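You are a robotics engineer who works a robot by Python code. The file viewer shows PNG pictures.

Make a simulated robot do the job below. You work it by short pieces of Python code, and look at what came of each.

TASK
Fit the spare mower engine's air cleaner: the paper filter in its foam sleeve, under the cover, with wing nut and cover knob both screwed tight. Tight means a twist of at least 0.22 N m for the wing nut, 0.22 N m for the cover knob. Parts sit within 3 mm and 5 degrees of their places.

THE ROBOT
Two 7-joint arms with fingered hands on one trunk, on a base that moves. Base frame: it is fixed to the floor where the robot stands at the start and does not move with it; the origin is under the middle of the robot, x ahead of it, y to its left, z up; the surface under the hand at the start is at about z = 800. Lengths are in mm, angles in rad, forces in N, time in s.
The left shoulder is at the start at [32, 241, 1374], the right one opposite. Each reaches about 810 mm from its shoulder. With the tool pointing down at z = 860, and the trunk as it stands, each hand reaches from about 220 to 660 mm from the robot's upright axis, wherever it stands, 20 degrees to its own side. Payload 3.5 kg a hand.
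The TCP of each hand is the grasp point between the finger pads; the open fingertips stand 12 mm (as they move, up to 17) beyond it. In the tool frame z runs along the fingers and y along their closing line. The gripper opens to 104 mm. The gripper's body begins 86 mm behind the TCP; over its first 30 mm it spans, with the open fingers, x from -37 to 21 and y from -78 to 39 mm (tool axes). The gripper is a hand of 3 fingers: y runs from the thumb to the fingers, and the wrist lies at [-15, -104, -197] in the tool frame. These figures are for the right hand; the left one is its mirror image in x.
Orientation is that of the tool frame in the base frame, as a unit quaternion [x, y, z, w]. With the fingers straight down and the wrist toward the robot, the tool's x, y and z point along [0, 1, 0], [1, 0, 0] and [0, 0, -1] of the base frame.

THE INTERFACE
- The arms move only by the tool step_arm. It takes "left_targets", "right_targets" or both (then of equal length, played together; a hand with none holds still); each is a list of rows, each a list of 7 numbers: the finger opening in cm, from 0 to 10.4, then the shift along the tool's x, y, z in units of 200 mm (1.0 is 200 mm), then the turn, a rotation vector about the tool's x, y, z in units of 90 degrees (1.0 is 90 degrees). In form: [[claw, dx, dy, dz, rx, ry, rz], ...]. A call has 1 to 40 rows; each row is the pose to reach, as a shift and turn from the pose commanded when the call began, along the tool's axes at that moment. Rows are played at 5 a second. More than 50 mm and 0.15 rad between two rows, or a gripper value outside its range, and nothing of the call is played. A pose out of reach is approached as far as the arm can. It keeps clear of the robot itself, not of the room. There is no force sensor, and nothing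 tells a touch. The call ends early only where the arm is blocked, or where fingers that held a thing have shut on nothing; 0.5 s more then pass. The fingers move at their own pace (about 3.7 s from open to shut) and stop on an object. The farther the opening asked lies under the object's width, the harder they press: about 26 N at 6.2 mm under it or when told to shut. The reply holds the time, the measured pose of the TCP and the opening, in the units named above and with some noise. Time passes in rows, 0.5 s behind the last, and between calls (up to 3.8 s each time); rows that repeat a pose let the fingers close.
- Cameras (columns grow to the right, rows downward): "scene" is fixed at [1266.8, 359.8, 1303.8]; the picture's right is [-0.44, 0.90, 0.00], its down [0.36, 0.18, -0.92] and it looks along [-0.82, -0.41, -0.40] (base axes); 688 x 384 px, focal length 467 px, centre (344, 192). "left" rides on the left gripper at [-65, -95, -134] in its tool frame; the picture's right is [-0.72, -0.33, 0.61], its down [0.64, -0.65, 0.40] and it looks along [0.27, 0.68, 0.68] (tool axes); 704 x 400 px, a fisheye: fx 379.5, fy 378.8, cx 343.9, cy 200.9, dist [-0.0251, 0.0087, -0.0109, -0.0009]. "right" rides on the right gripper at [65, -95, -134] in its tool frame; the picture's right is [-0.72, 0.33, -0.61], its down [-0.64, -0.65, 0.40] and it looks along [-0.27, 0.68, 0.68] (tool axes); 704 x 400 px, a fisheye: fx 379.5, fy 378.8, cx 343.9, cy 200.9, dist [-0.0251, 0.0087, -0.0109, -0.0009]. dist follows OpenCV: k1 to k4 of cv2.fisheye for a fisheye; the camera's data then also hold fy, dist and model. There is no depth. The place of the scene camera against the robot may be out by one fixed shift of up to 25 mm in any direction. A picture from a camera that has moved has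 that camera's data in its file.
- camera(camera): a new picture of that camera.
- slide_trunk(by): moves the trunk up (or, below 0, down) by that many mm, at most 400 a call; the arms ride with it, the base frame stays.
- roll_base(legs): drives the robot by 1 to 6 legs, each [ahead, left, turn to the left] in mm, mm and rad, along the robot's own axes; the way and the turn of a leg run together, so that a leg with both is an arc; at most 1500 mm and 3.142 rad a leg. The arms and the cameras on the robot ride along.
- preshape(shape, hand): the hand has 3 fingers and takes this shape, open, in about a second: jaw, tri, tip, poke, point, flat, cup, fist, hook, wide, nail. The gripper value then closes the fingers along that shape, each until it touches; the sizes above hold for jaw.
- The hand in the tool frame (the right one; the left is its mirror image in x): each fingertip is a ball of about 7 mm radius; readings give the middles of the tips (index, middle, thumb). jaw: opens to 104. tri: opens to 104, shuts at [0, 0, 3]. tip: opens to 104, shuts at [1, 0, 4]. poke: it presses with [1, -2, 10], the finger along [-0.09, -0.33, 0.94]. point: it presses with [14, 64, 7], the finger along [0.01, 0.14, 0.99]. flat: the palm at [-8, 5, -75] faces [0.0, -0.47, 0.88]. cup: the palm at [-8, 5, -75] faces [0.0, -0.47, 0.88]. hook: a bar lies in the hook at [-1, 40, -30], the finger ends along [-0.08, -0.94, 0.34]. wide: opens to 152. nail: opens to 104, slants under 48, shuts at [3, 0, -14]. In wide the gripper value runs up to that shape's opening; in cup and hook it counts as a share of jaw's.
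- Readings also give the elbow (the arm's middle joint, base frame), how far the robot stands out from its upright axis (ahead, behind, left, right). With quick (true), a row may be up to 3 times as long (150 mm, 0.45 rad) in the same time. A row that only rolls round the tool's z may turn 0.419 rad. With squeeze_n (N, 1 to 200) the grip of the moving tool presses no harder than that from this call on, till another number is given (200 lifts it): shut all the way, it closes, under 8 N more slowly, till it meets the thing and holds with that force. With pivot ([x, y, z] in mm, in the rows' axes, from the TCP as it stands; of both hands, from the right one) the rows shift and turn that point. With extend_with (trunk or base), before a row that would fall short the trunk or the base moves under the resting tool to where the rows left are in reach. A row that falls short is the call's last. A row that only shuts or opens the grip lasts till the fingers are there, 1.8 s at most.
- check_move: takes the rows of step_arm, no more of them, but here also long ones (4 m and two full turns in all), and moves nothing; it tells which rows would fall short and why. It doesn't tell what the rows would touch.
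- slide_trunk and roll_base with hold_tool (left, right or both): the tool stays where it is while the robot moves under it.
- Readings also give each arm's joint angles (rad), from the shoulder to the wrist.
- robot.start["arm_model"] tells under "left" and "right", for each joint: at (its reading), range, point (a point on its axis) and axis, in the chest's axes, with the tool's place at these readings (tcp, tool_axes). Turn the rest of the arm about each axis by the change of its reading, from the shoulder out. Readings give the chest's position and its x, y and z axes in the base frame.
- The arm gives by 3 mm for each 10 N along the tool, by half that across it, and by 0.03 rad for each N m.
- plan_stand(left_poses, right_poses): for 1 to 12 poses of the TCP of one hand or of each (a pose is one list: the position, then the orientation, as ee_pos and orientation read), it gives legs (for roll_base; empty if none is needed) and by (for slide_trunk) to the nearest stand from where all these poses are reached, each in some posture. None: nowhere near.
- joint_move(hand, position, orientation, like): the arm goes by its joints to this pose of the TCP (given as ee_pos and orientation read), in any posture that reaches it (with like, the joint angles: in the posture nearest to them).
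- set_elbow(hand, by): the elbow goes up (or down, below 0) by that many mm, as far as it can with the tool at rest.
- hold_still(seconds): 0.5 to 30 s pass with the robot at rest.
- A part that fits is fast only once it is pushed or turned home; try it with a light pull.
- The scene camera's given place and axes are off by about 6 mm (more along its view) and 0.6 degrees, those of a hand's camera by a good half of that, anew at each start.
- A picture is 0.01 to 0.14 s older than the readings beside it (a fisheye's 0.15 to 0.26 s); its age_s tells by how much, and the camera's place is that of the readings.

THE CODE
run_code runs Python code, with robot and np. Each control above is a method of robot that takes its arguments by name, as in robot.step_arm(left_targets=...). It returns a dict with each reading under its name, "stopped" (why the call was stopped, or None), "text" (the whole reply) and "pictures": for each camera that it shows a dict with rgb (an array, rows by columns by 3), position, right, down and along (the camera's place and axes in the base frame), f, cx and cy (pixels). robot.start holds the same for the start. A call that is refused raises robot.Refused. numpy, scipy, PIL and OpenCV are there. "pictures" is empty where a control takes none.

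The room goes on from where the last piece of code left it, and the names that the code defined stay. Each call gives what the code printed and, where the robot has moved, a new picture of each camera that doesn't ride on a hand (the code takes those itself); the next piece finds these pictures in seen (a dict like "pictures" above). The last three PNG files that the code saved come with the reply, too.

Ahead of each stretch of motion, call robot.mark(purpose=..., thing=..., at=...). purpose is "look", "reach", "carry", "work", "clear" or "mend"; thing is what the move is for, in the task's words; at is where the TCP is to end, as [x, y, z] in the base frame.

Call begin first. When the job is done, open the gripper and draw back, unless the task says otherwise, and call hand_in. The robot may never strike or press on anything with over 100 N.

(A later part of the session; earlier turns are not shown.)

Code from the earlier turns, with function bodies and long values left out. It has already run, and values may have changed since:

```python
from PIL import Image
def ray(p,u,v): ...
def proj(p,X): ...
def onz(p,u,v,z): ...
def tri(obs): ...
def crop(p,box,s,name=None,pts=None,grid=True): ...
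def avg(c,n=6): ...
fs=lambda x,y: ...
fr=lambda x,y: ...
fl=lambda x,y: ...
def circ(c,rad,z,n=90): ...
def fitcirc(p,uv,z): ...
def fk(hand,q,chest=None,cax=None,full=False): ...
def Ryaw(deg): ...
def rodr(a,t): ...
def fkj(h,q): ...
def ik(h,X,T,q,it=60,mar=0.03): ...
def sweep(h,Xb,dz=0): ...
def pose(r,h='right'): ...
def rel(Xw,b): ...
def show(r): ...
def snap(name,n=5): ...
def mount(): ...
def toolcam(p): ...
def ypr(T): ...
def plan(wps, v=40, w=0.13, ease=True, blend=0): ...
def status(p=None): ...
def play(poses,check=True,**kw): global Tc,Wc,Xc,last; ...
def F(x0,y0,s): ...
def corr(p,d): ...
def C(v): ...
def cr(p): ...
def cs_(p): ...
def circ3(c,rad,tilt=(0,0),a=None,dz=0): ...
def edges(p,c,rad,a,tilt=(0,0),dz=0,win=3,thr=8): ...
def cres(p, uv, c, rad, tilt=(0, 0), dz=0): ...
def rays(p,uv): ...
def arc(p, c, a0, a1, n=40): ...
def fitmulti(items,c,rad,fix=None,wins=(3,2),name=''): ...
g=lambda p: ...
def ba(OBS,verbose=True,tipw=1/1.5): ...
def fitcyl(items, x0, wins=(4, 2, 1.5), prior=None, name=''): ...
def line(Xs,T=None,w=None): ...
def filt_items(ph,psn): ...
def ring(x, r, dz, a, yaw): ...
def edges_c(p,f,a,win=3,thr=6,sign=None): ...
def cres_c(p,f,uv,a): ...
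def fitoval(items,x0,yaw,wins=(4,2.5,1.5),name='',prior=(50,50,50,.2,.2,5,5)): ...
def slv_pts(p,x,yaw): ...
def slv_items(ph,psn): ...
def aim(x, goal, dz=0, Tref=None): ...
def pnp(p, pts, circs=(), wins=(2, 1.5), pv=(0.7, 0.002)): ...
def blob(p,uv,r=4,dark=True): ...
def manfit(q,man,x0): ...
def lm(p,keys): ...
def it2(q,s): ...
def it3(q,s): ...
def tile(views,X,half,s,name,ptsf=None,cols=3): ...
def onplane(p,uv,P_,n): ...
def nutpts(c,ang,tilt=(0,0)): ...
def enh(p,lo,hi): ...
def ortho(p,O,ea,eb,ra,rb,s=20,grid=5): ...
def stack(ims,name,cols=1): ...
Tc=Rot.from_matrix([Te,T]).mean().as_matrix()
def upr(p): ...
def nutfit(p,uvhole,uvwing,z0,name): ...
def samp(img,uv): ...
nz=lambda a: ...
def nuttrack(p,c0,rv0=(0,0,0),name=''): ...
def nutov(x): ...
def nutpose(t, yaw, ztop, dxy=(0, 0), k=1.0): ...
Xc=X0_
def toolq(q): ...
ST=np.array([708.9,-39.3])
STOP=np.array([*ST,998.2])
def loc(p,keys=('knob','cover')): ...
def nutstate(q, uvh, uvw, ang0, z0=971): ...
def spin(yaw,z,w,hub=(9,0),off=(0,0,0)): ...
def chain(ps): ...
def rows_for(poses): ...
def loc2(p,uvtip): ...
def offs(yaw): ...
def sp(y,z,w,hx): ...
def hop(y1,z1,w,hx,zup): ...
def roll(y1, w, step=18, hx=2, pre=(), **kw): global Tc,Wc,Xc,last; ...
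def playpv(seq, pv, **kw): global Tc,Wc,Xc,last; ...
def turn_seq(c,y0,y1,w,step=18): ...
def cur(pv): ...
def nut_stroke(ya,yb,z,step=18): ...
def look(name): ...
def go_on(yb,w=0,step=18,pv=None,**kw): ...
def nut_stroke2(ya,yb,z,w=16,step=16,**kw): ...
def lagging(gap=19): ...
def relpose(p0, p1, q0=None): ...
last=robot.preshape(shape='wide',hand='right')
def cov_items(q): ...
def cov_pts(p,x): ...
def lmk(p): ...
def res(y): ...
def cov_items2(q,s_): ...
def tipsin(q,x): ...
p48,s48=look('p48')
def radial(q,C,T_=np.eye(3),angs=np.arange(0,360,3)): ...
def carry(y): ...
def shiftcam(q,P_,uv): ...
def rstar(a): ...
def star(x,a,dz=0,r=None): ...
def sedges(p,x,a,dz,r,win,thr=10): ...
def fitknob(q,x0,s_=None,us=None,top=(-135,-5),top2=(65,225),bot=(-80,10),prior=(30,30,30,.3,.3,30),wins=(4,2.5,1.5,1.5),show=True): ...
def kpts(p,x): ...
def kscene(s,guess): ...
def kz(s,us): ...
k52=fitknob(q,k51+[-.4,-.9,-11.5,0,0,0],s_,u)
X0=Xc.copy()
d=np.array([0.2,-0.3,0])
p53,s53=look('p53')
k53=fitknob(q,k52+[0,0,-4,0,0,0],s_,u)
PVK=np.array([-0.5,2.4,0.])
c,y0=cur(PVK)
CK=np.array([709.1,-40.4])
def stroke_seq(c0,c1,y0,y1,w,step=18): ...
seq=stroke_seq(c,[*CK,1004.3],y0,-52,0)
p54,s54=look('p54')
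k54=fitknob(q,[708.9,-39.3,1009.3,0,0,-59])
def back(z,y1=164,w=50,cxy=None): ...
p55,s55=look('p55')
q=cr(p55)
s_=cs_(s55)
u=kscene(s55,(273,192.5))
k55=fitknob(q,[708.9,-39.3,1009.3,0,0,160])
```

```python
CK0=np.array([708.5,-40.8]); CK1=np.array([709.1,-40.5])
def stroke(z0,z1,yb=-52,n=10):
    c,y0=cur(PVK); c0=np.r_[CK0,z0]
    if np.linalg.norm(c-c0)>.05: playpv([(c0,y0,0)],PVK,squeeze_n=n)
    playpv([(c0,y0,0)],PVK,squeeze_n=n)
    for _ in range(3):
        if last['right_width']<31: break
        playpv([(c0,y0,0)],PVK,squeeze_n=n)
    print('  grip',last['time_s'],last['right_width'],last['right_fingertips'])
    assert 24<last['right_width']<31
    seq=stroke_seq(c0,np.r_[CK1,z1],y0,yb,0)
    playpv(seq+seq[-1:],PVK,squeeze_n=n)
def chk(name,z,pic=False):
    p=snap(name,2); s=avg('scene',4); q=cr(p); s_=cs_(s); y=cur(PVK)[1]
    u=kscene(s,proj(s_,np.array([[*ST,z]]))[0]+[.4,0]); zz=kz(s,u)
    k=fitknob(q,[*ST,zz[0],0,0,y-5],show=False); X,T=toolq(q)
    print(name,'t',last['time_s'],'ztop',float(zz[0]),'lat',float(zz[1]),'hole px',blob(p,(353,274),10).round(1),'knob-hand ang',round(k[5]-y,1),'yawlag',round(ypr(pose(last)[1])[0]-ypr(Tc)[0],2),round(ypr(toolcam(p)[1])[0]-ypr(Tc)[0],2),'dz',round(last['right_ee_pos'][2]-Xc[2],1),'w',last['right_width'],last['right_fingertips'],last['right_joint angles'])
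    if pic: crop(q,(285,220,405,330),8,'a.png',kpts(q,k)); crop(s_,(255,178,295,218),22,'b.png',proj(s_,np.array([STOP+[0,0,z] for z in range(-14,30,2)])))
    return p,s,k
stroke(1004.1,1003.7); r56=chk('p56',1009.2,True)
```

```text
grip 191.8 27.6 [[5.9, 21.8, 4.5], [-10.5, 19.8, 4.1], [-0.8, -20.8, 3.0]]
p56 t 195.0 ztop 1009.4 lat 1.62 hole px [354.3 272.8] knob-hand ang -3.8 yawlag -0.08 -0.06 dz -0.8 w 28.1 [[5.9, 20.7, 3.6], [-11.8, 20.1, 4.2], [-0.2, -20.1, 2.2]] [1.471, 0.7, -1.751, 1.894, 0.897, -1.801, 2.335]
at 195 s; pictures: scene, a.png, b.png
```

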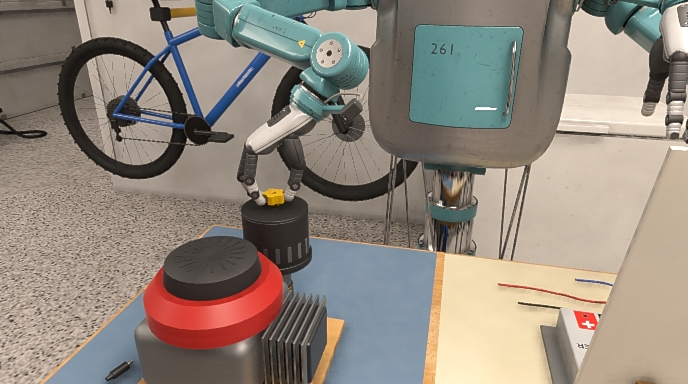

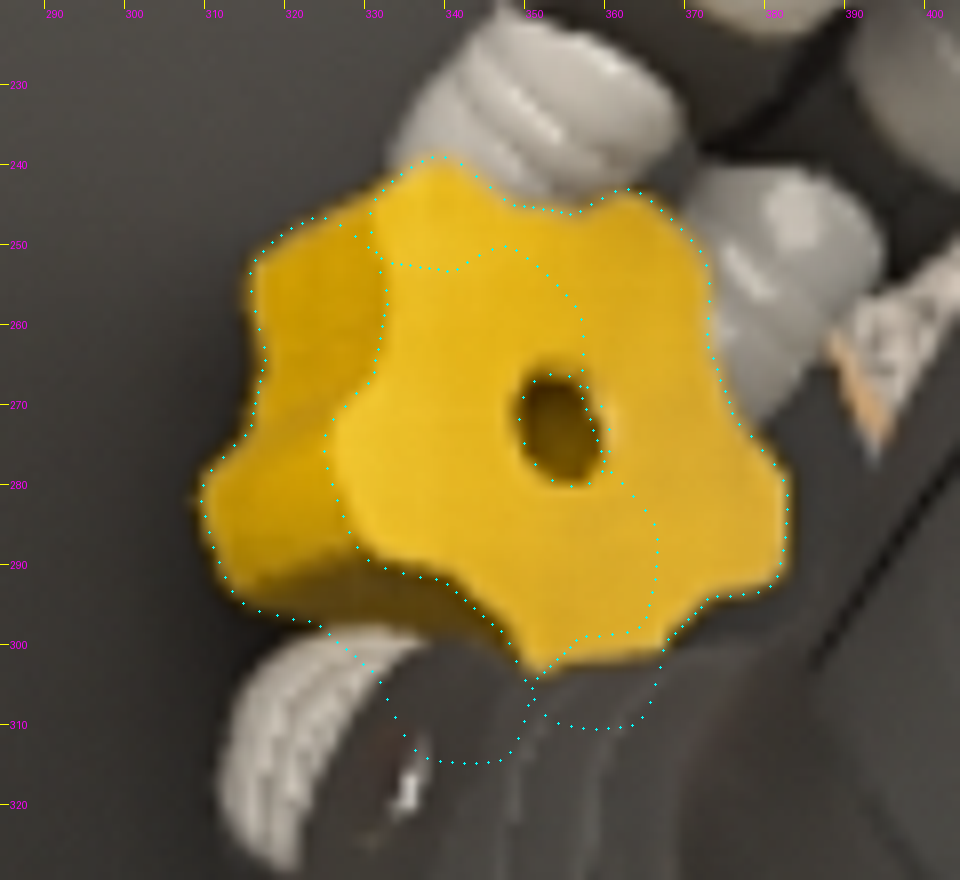

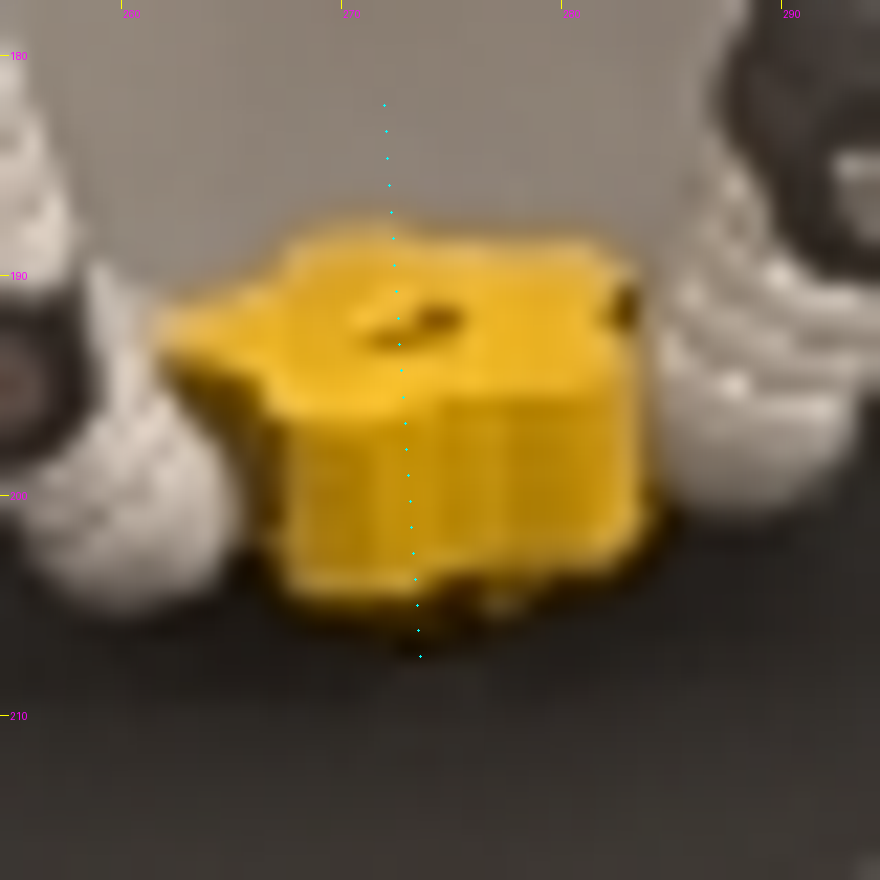

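```python
def back(z,y1=164,w=50):
    c,y0=cur(PVK)
    playpv([(c,y0,w)],PVK,squeeze_n=200)
    assert last['right_width']>45
    playpv(stroke_seq(c,[*CK0,z],y0,y1,w,22),PVK)
zc=1003.5; RES=[]
for i in range(3):
    back(zc); stroke(zc,zc-.5); zc-=.7
    r=chk(f'k{i+3}',zc+5.8,i==2); RES.append(r)
    if abs(r[2][5]+52+4.5)>5: print('drag'); break
```

```text
grip 201.5 27.1 [[5.5, 20.9, 4.3], [-11.9, 18.8, 4.2], [0.4, -20.8, 2.5]]
k3 t 204.8 ztop 1009.06 lat 1.06 hole px [353.  274.4] knob-hand ang -4.7 yawlag -0.08 -0.1 dz 1.1 w 25.3 [[5.5, 20.9, 4.3], [-11.4, 18.4, 4.3], [0.0, -21.7, 3.0]] [1.412, 0.709, -1.677, 1.892, 0.857, -1.833, 2.3]
  grip 210.8 26.9 [[5.7, 19.8, 3.9], [-10.5, 19.2, 3.6], [-0.4, -21.0, 2.7]]
k4 t 213.9 ztop 1008.54 lat 1.64 hole px [354.3 273.2] knob-hand ang -3.9 yawlag -0.08 0.1 dz 0.8 w 26.2 [[6.4, 21.0, 4.8], [-11.1, 20.2, 4.1], [-0.4, -21.0, 2.7]] [1.37, 0.71, -1.627, 1.895, 0.826, -1.857, 2.279]
  grip 220.0 27.6 [[5.3, 19.6, 4.2], [-10.7, 19.1, 4.0], [-0.1, -22.4, 3.0]]
k5 t 223.2 ztop 1007.56 lat 1.14 hole px [355.5 273.9] knob-hand ang -4.0 yawlag -0.08 -0.22 dz -0.1 w 25.9 [[5.8, 20.6, 4.1], [-10.8, 20.6, 3.5], [-1.0, -21.5, 2.6]] [1.384, 0.709, -1.651, 1.89, 0.836, -1.843, 2.292]
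at 223 s; pictures: scene, a.png, b.png
```

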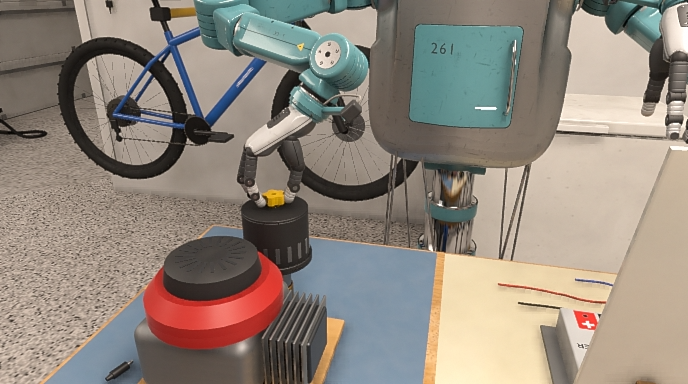

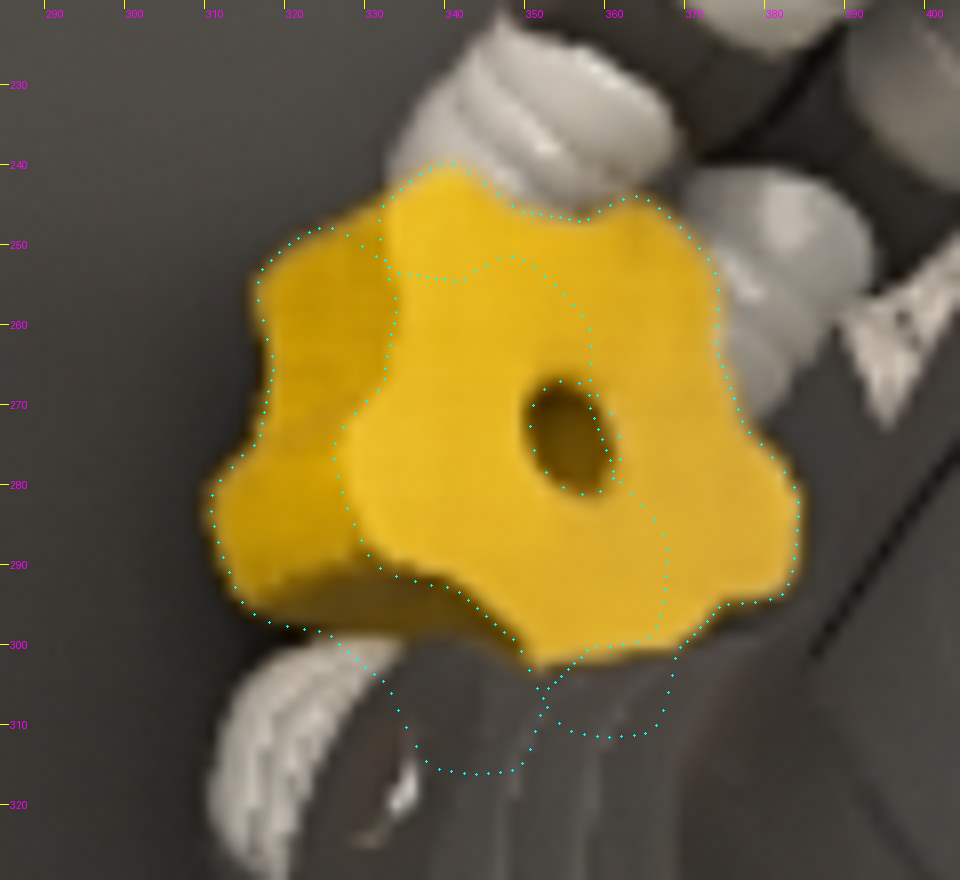

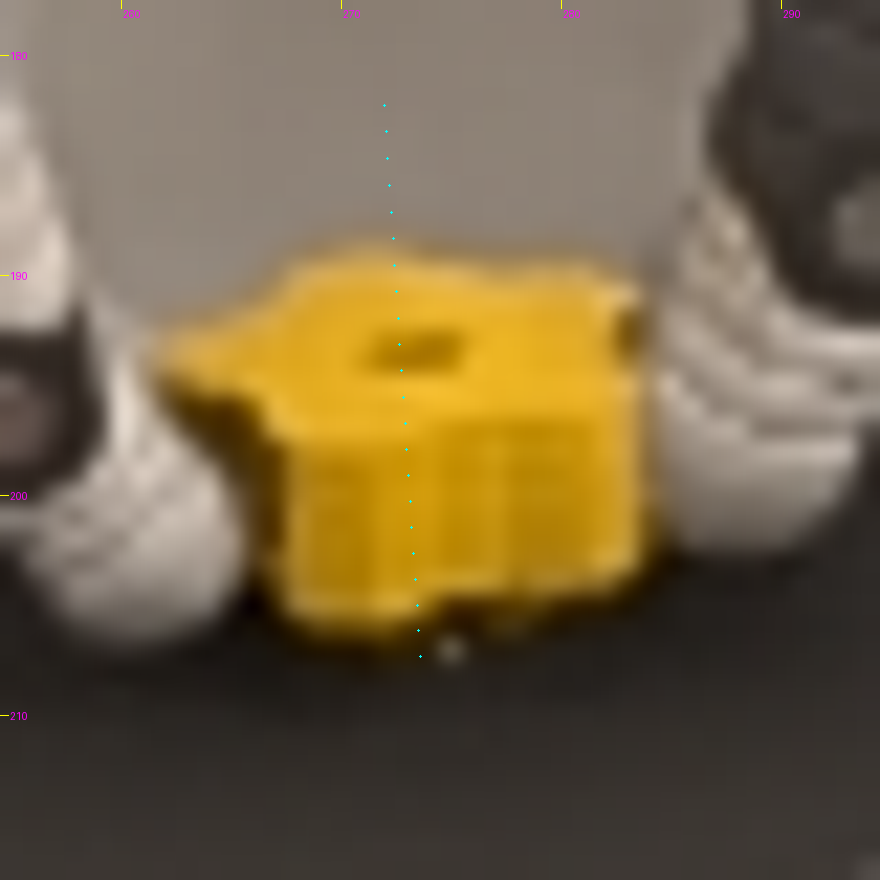

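```python
zc=1001.8
for i in range(2):
    back(zc); stroke(zc,zc-.4); zc-=.6
    r=chk(f'k{i+6}',zc+5.8,True); RES.append(r)
    if abs(r[2][5]+52+4.2)>3: print('drag'); break
stack([crop(s,(255,180,295,215),11) for s in [s54,r56[1]]+[r[1] for r in RES[1:]]],'c.png',3)
```

```text
grip 229.3 26.1 [[5.5, 21.0, 4.3], [-10.6, 18.6, 4.3], [0.3, -20.8, 2.9]]
k6 t 232.5 ztop 1007.18 lat 1.18 hole px [352.9 272.8] knob-hand ang -5.6 yawlag -0.3 -0.13 dz 0.4 w 25.3 [[5.5, 21.0, 4.3], [-10.6, 18.6, 4.3], [0.5, -21.1, 2.7]] [1.34, 0.705, -1.599, 1.887, 0.808, -1.874, 2.267]
  grip 238.5 27.2 [[5.5, 21.3, 4.8], [-11.3, 20.6, 4.2], [0.2, -20.9, 2.7]]
k7 t 241.7 ztop 1006.28 lat 0.87 hole px [354.9 272.9] knob-hand ang -5.6 yawlag -0.08 -0.01 dz 0.4 w 26.9 [[5.5, 21.3, 4.8], [-12.0, 20.4, 4.1], [0.3, -20.1, 2.1]] [1.346, 0.709, -1.606, 1.89, 0.81, -1.864, 2.271]
at 242 s; pictures: scene, a.png, b.png, c.png
```

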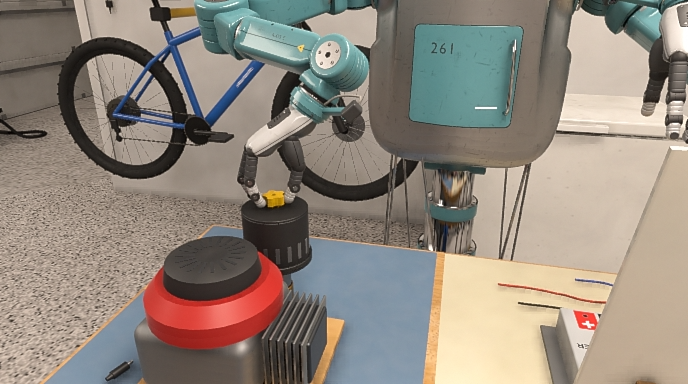

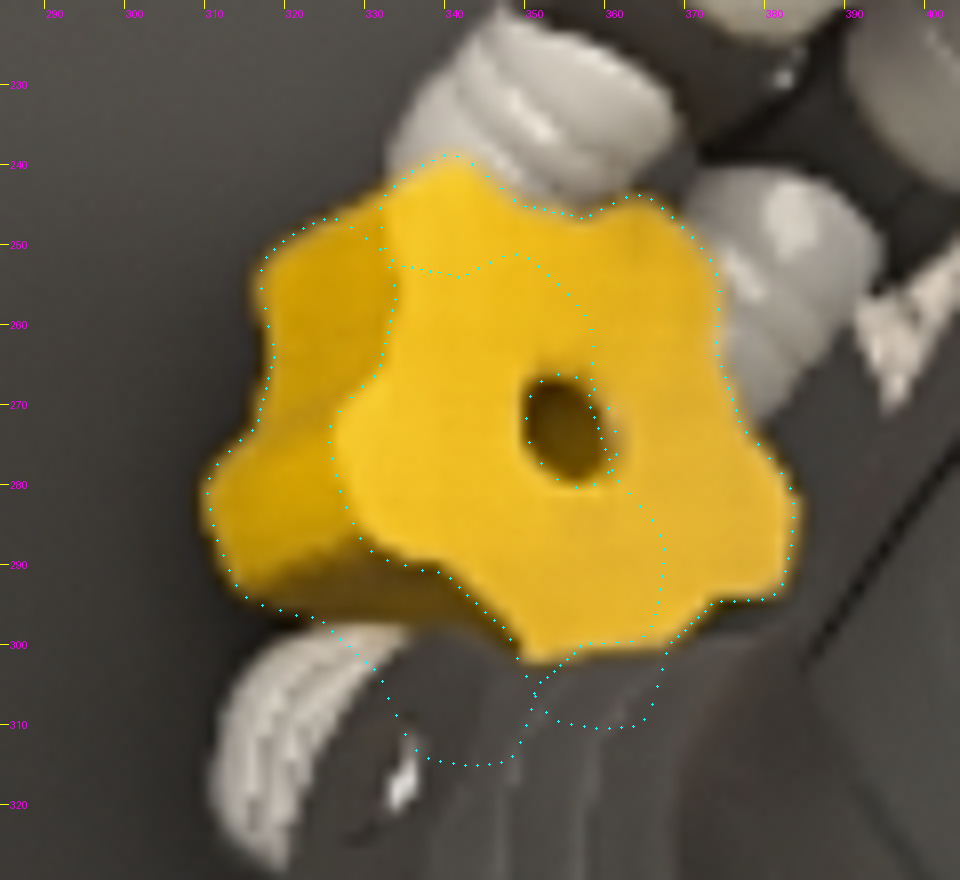

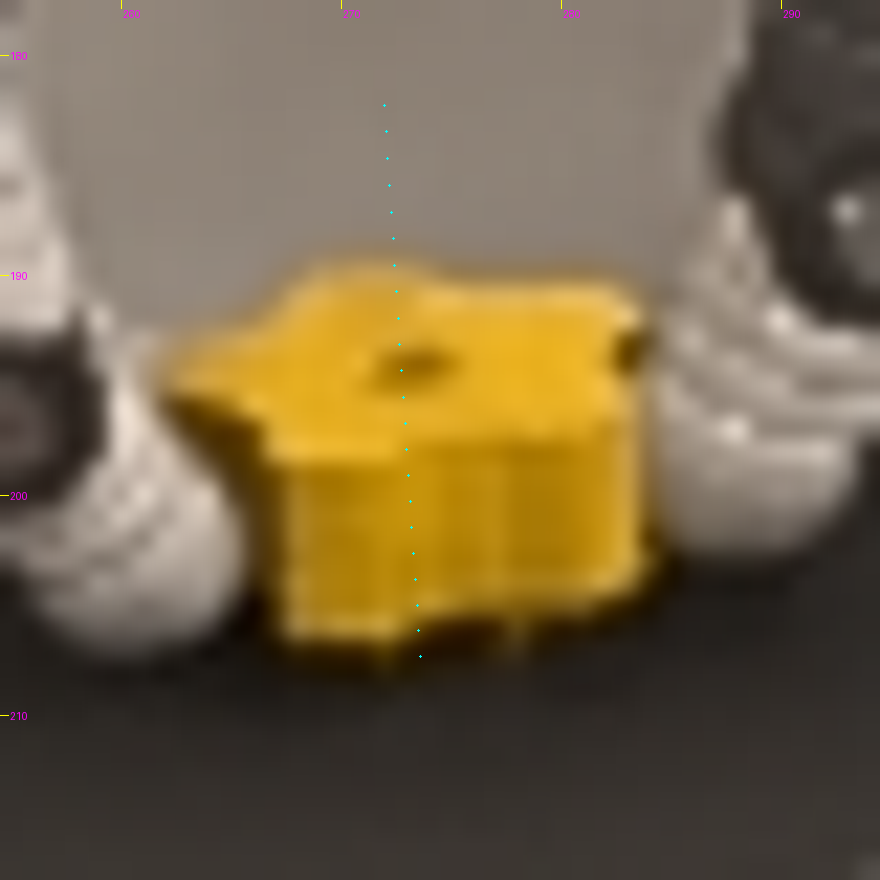

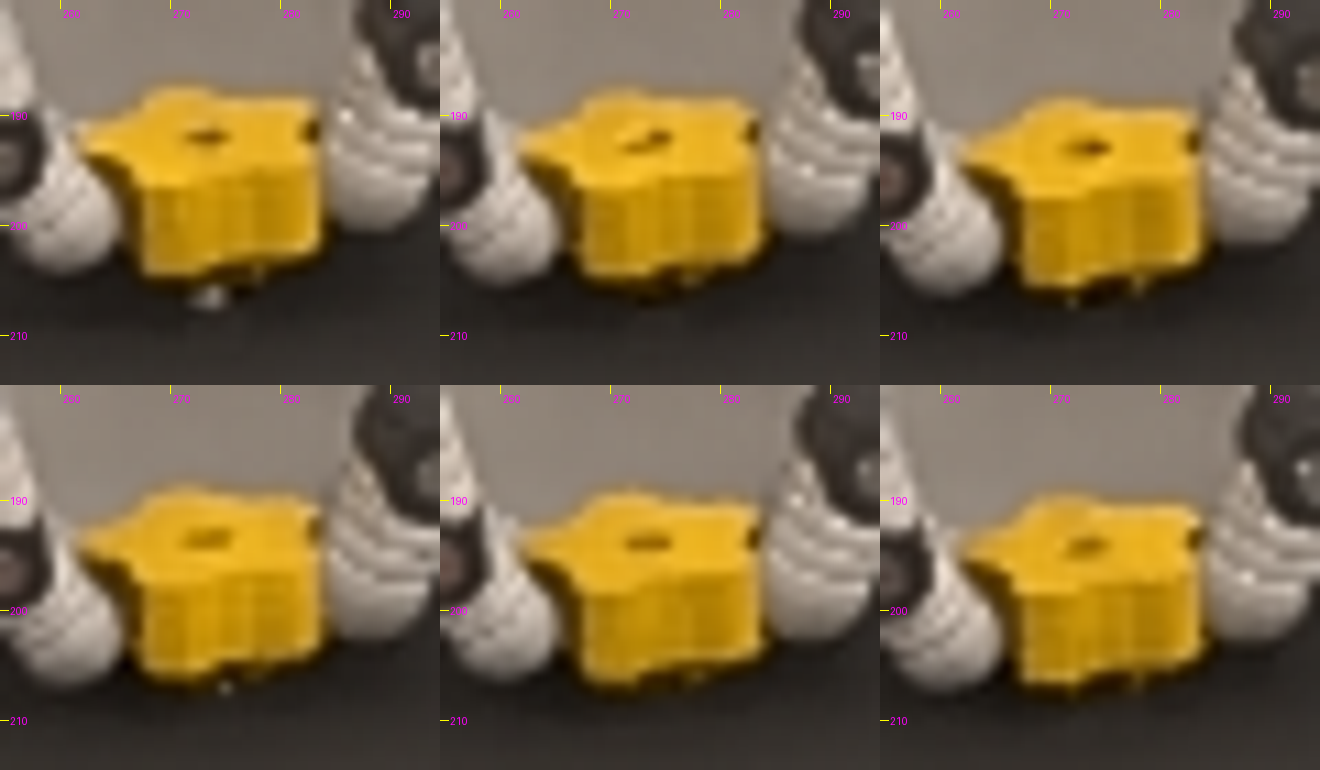

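```python
def grip(z0,n=10):
    c,y0=cur(PVK); c0=np.r_[CK0,z0]
    for _ in range(3):
        playpv([(c0,y0,0)],PVK,squeeze_n=n)
        if last['right_width']<31: break
    print('  grip',last['time_s'],last['right_width'],last['right_fingertips']); assert 23<last['right_width']<31
def part(z0,yb,n=10,step=18):
    c,y0=cur(PVK); f=(164-yb)/216; seq=stroke_seq(c,np.r_[CK0+(CK1-CK0)*f,z0-.4*f],y0,yb,0,step); playpv(seq+seq[-1:],PVK,squeeze_n=n)
def dragged(r):
    t=np.array(last['right_fingertips']); y=cur(PVK)[1]
    lag=(ypr(pose(last)[1])[0]+ypr(toolcam(r[0])[1])[0])/2-ypr(Tc)[0]
    return abs(r[2][5]-y+4.8)>4 or lag>.33 or abs(t[2,0])>2.2 or last['right_width']>30
def run(n,k0):
    global zc
    for i in range(n):
        back(zc); grip(zc)
        for yb in (56,-52):
            part(zc,yb); r=chk(f'k{i+k0}_{yb}',zc+5.2,True); RES.append(r)
            if dragged(r): print('DRAG'); return
        zc-=.6
print(zc); run(2,8)
```

```text
1000.5999999999999
  grip 247.8 28.4 [[5.6, 20.8, 3.5], [-11.2, 19.0, 3.5], [-0.6, -21.1, 2.5]]
k8_56 t 249.6 ztop 1007.6 lat 5.86 hole px [355.  274.2] knob-hand ang -5.3 yawlag 0.17 0.14 dz 0.3 w 28.0 [[5.6, 20.8, 3.5], [-11.2, 19.0, 3.5], [-0.6, -21.1, 2.5]] [1.599, 1.129, -1.932, 1.876, 1.445, -0.557, -0.016]
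k8_-52 t 251.4 ztop 1006.04 lat 0.9 hole px [354.5 273.2] knob-hand ang -5.2 yawlag -0.08 -0.05 dz 0.0 w 28.0 [[5.6, 20.8, 3.5], [-11.2, 19.0, 3.5], [-0.6, -21.1, 2.5]] [1.379, 0.709, -1.644, 1.894, 0.833, -1.847, 2.29]
  grip 257.4 26.8 [[6.3, 21.0, 5.4], [-11.3, 20.4, 4.4], [-0.4, -21.0, 3.0]]
k9_56 t 259.4 ztop 1006.54 lat 7.92 hole px [355.6 274.4] knob-hand ang -3.0 yawlag 0.39 0.5 dz 0.0 w 27.7 [[5.9, 20.9, 4.4], [-11.3, 20.4, 4.4], [-0.9, -20.6, 2.0]] [1.574, 1.134, -1.895, 1.876, 1.445, -0.574, -0.028]
DRAG
at 259 s; pictures: scene, a.png, b.png
```

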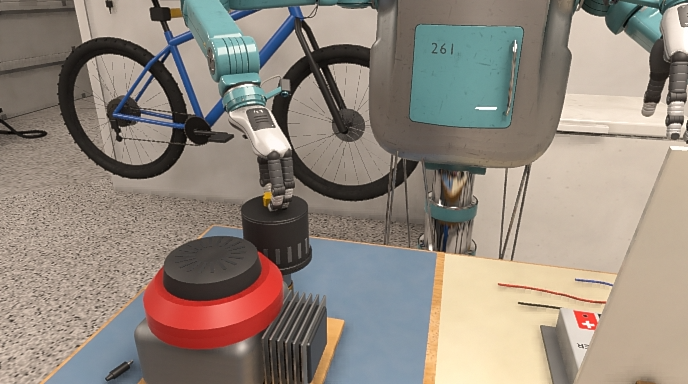

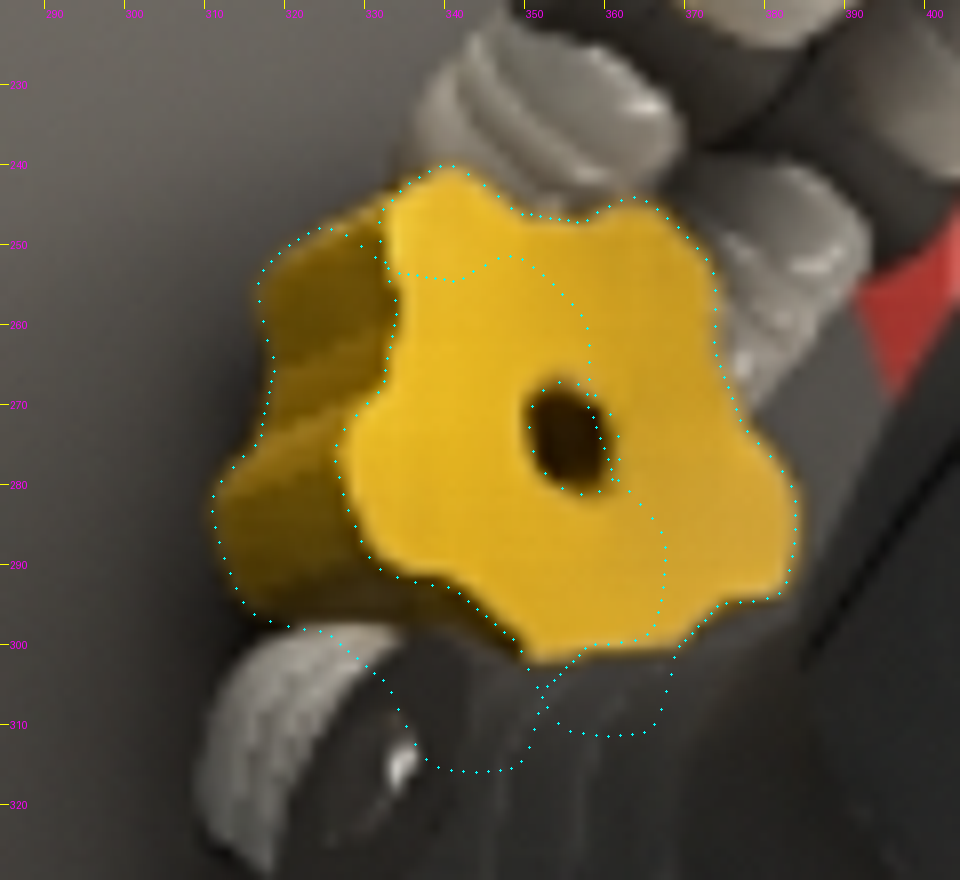

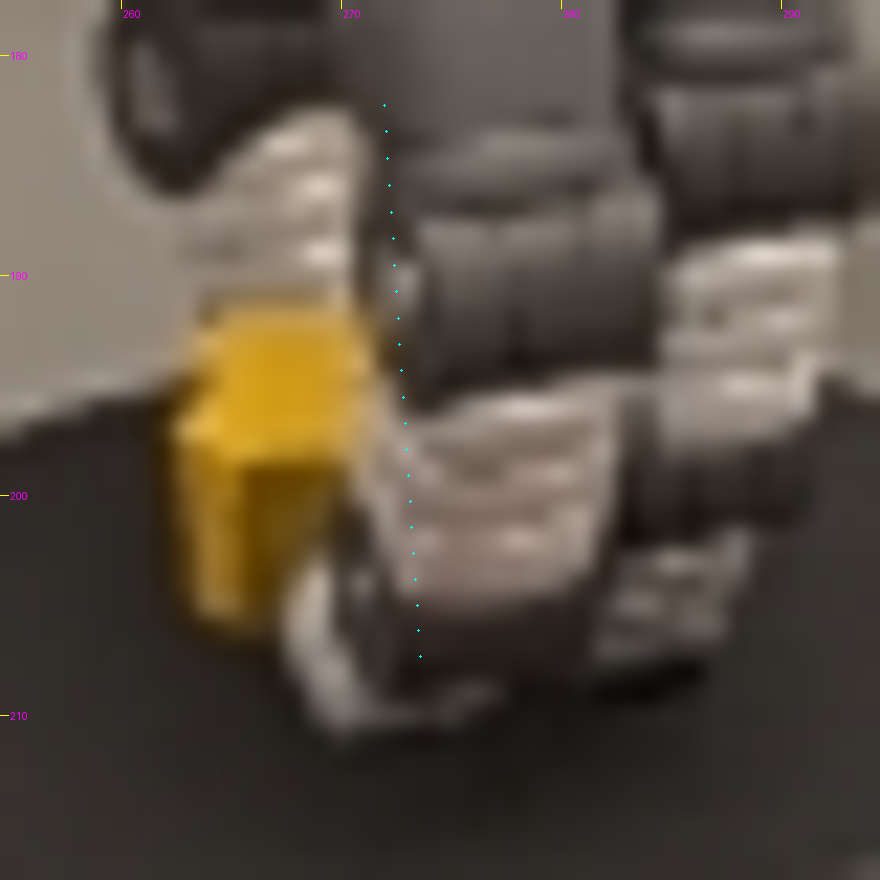

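```python
part(zc,31,n=16,step=10); r=chk('k9_31',zc+5.2,True); RES.append(r)
```

```text
k9_31 t 260.5 ztop 1005.3 lat -10.44 hole px [357.7 275.7] knob-hand ang 2.0 yawlag 0.59 0.46 dz 1.1 w 26.5 [[5.5, 20.1, 4.7], [-11.3, 20.4, 4.4], [-1.8, -20.2, 1.7]] [1.517, 1.134, -1.85, 2.033, 0.84, -0.756, 0.876]
at 260 s; pictures: scene, a.png, b.png
```

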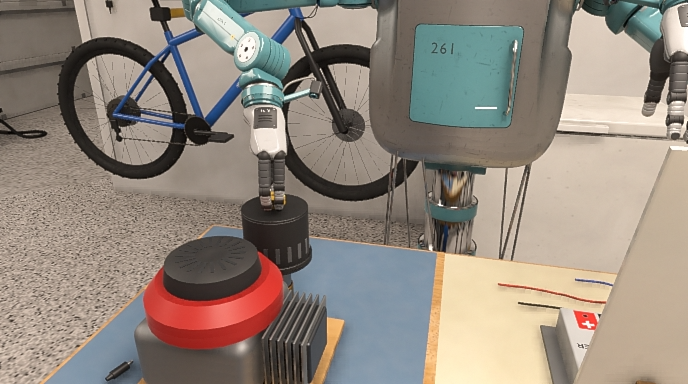

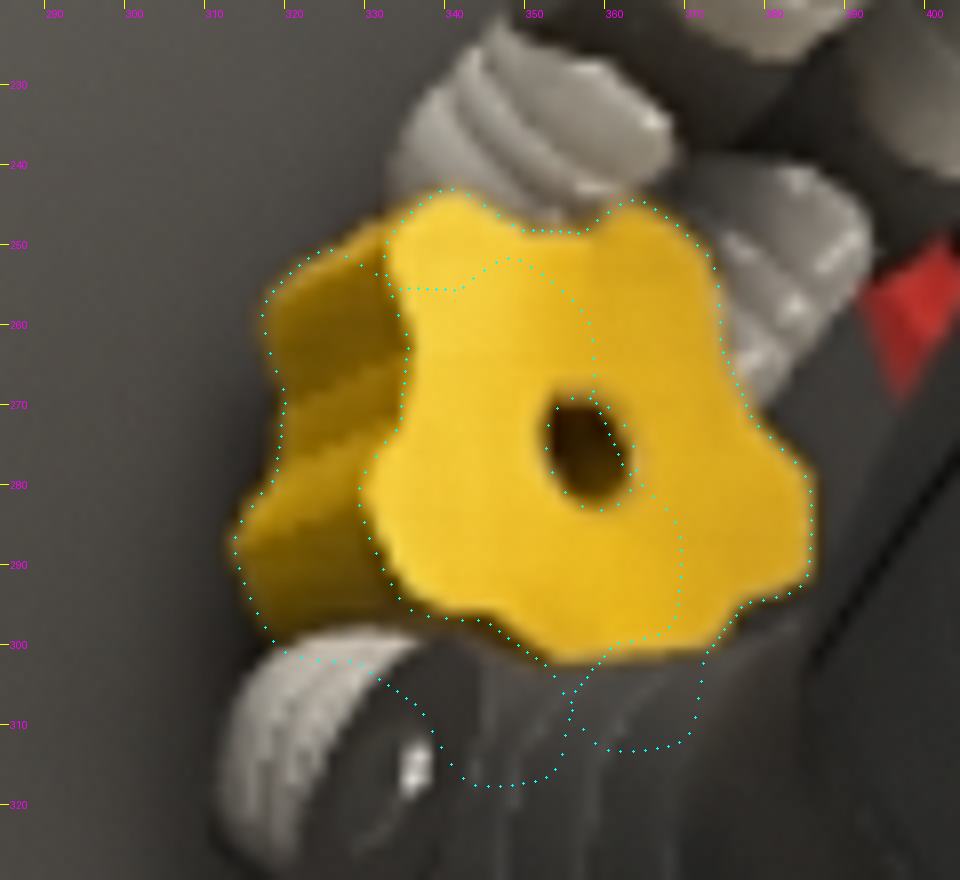

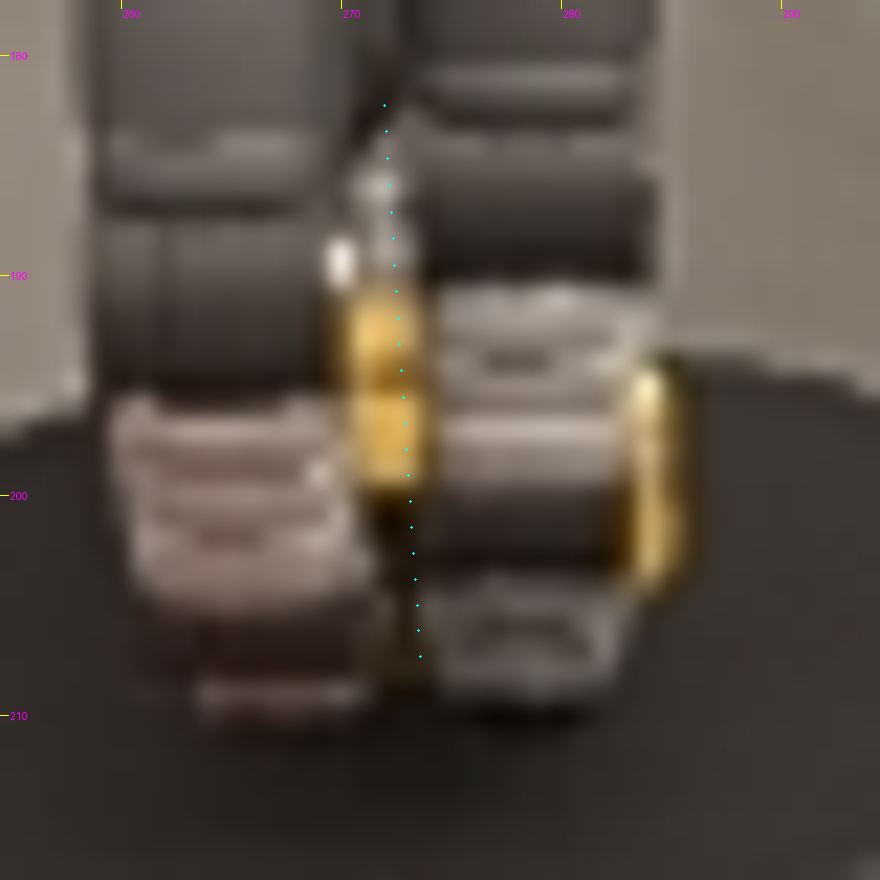

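```python
part(zc,13,n=24,step=8); r=chk('k9_13',zc+5.2,True); RES.append(r)
crop(cr(r[0]),(150,150,470,400),3,'c.png')
```

```text
k9_13 t 261.6 ztop 1006.02 lat -6.19 hole px [358.4 276.4] knob-hand ang 5.6 yawlag 0.65 0.72 dz 0.6 w 24.2 [[5.6, 19.3, 4.1], [-11.3, 20.4, 4.4], [-1.2, -19.8, 2.0]] [1.447, 1.079, -1.777, 2.096, 0.66, -1.025, 1.288]
at 262 s; pictures: scene, a.png, b.png, c.png
```

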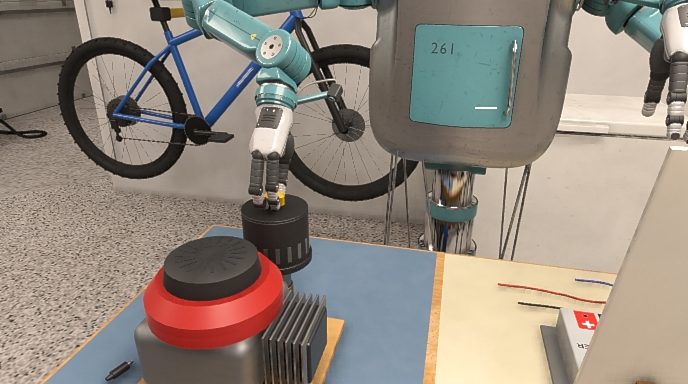

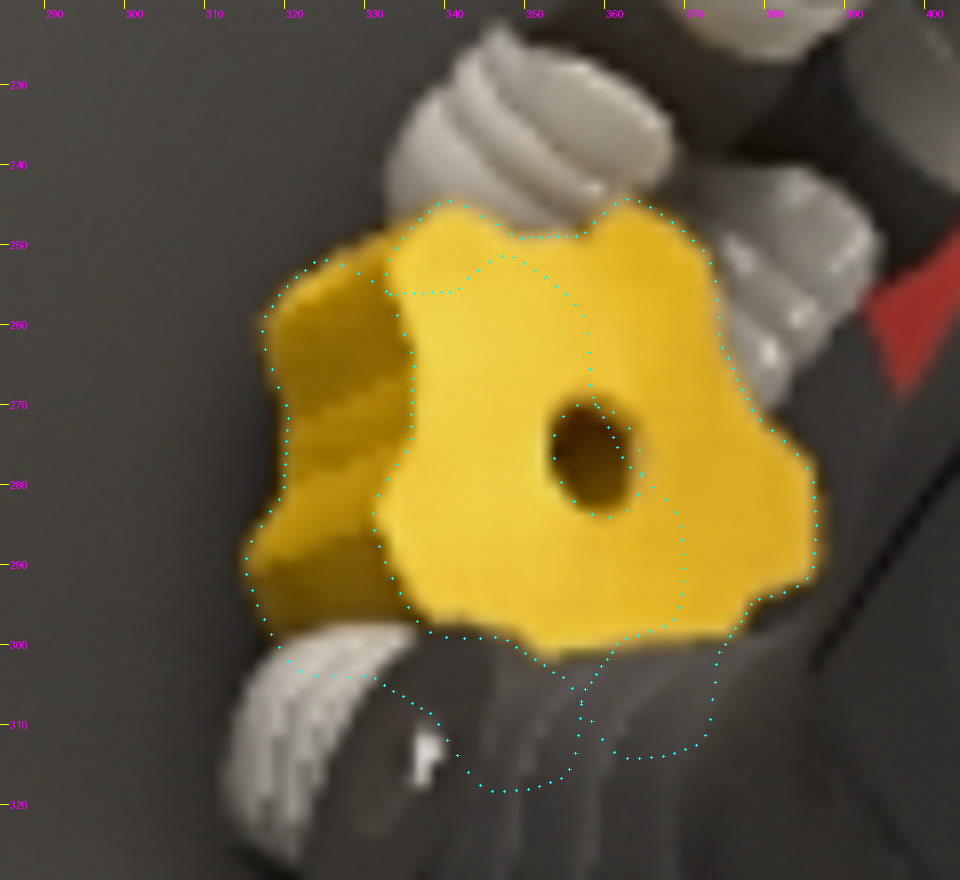

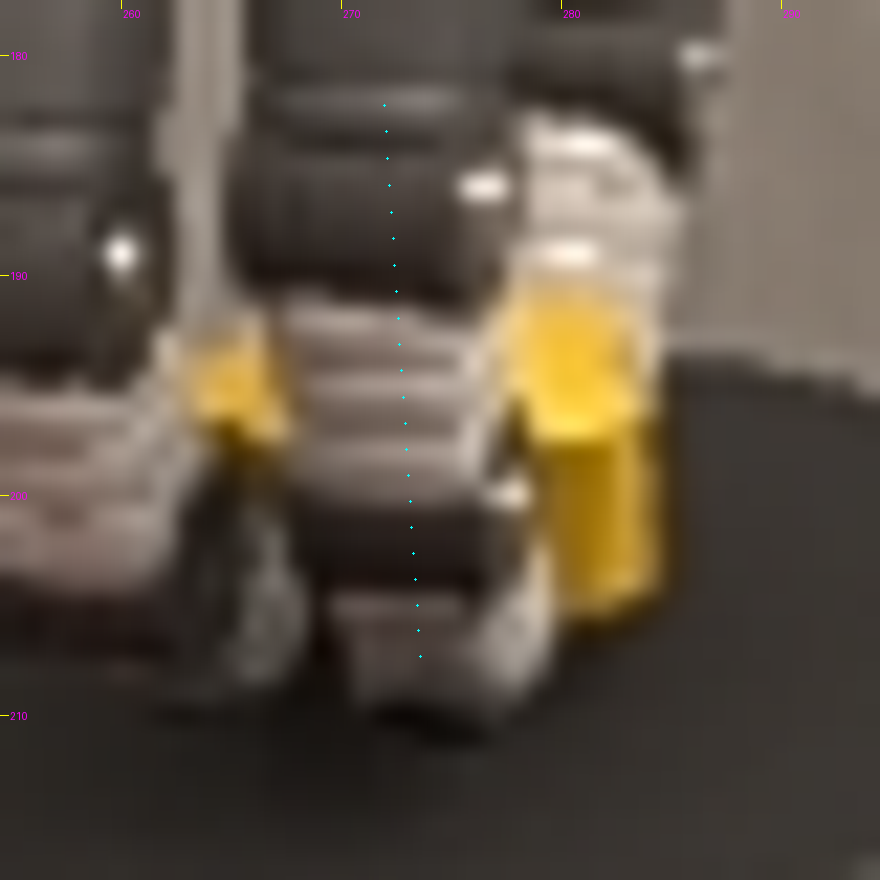

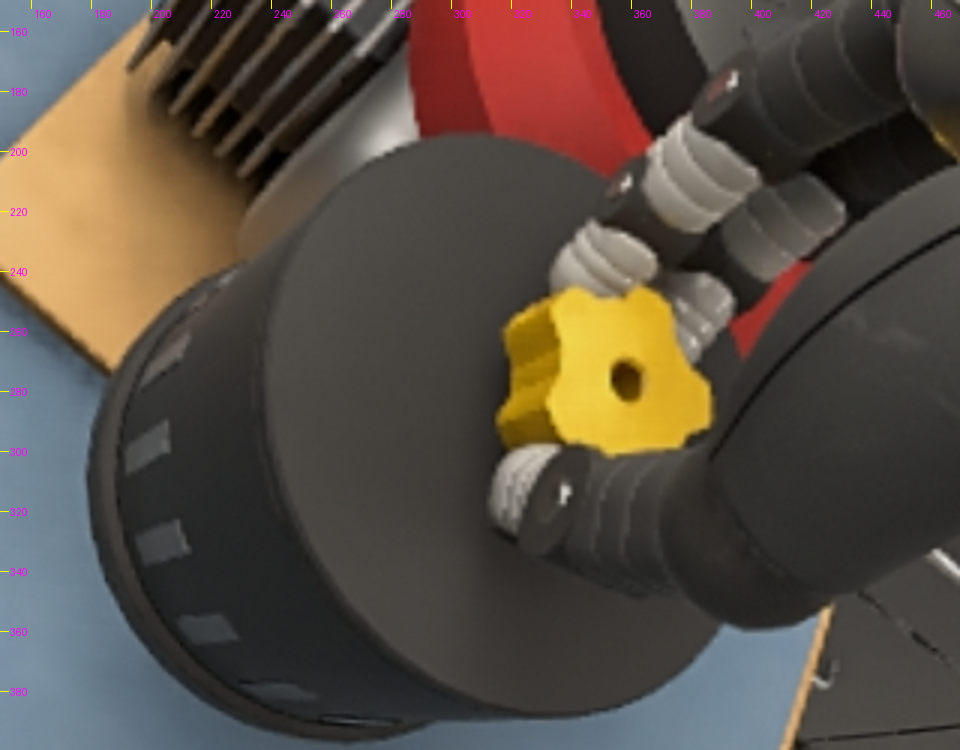

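```python
part(zc,1,n=24,step=6); r=chk('k9_1',zc+5.2,True); RES.append(r)
stack([crop(s,(230,180,320,280),6) for s in (s48,r[1])],'b.png',2)
```

```text
k9_1 t 262.4 ztop 1005.2 lat 1.73 hole px [359.1 277.1] knob-hand ang 9.3 yawlag 0.94 0.86 dz 0.0 w 23.9 [[5.6, 19.3, 4.1], [-10.9, 20.2, 3.7], [-2.0, -19.6, 2.2]] [1.417, 1.021, -1.742, 2.108, 0.618, -1.213, 1.501]
at 262 s; pictures: scene, a.png, b.png
```

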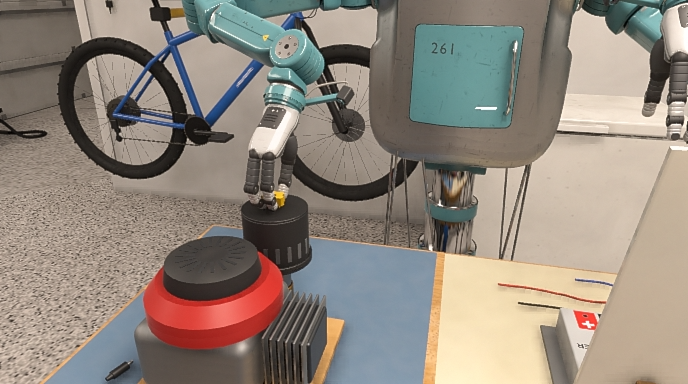

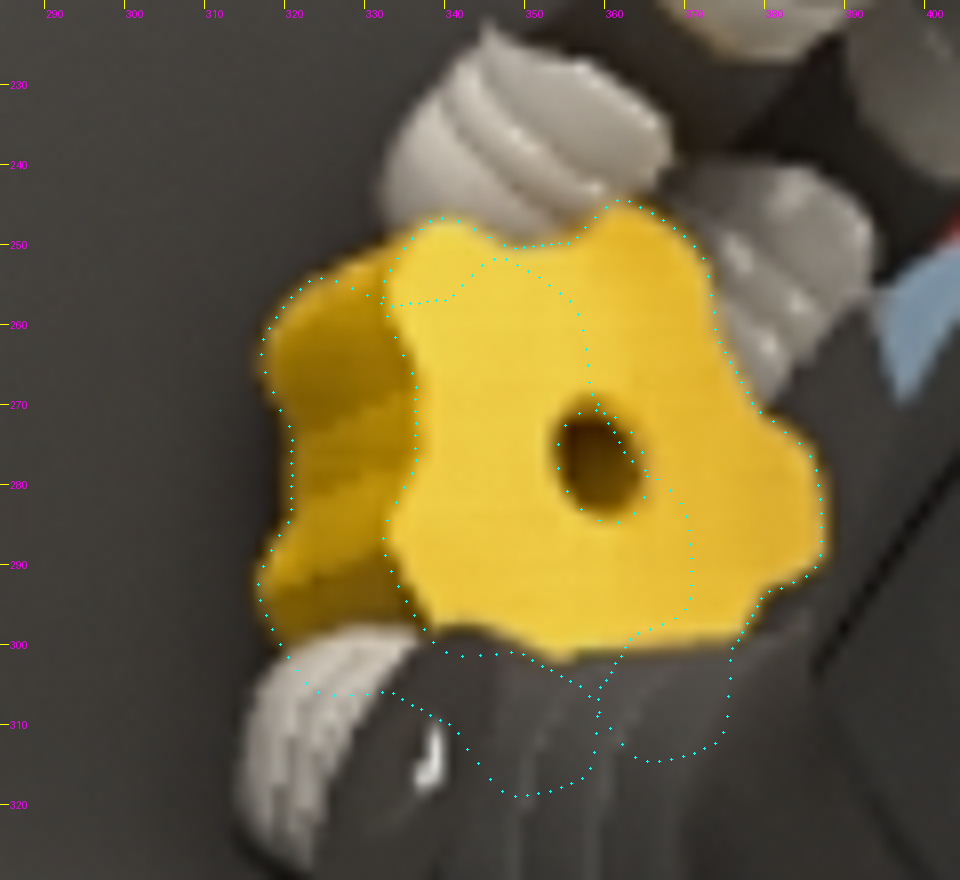

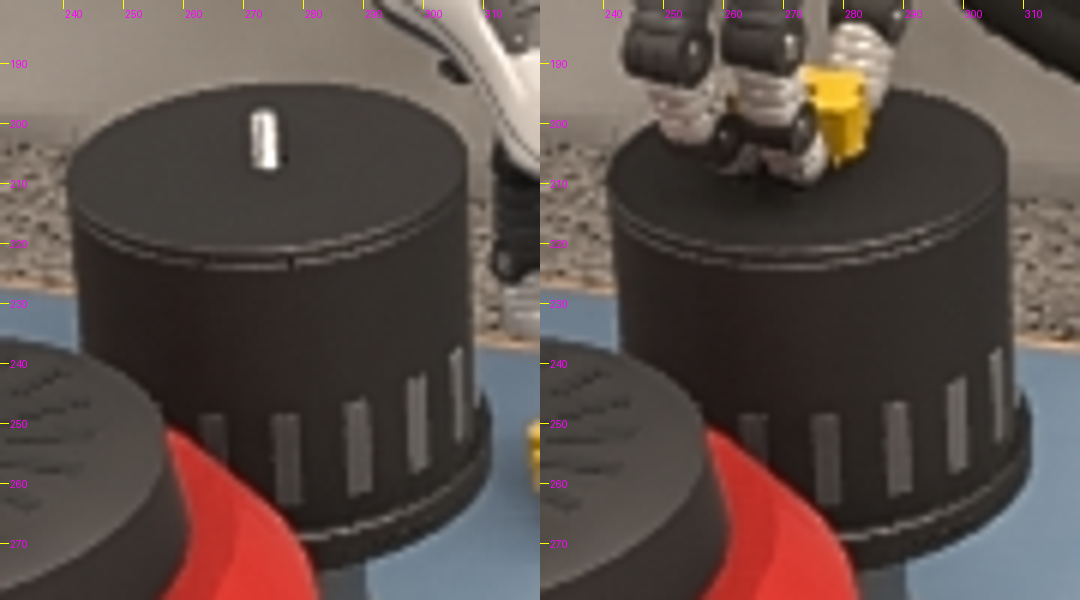

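```python
c,y0=cur(PVK)
robot.mark(purpose="clear",thing="cover knob",at=[620,-70,1080])
playpv([(c,y0,54)],PVK,squeeze_n=200)
r=chk('rel',zc+5.2,True); print('lobe angle',r[2][5],'before',RES[-1][2][5])
assert last['right_width']>46
P=plan([(Xc+[0,0,45],Ryaw(1),70),([620,-70,1080],Ryaw(12),70)],v=32,blend=1)
play(P+P[-1:])
pf=snap('final',5); sf=avg('scene',8); status(pf); q=cr(pf); s_=cs_(sf)
u=kscene(sf,(273.2,195)); print(u,kz(sf,u))
crop(q,(0,0,704,400),2,'a.png')
crop(s_,(225,175,325,285),9,'b.png')
Image.fromarray(sf['rgb']).resize((1376,768),Image.BICUBIC).save('c.png')
```

```text
rel t 263.9 ztop 1005.76 lat 0.85 hole px [356.2 271.2] knob-hand ang 10.6 yawlag 0.13 0.14 dz 0.2 w 53.6 [[5.6, 34.8, 4.2], [-10.3, 33.6, 4.2], [-1.1, -35.5, 2.0]] [1.415, 1.021, -1.74, 2.112, 0.618, -1.227, 1.511]
lobe angle 11.574386198969956 before 10.257351572926774
Traceback (most recent call last):
  File "code99", line 7, in <module>
    play(P+P[-1:])
    ~~~~^^^^^^^^^^
  File "code10", line 7, in play
    if 'every row is in reach' not in c['text']: raise RuntimeError('CHECK '+c['text'])
                                                 ^^^^^^^^^^^^^^^^^^^^^^^^^^^^^^^^^^^^^^
RuntimeError: CHECK right hand would fall short: row 6, 7 (row 6: joint 4 at its end (1 is at the shoulder); short by 4.0 mm and 0.0 rad; the last pose is in reach with the trunk moved by 50.0 mm; with extend_with the robot looks for a place from which the rows are in reach)
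right fingertips at the last pose, as now bent (base frame): [[652.0, -57.0, 1076.0], [655.0, -74.0, 1076.0], [585.0, -78.0, 1078.0]]
at 264 s; pictures: scene, a.png, b.png
```

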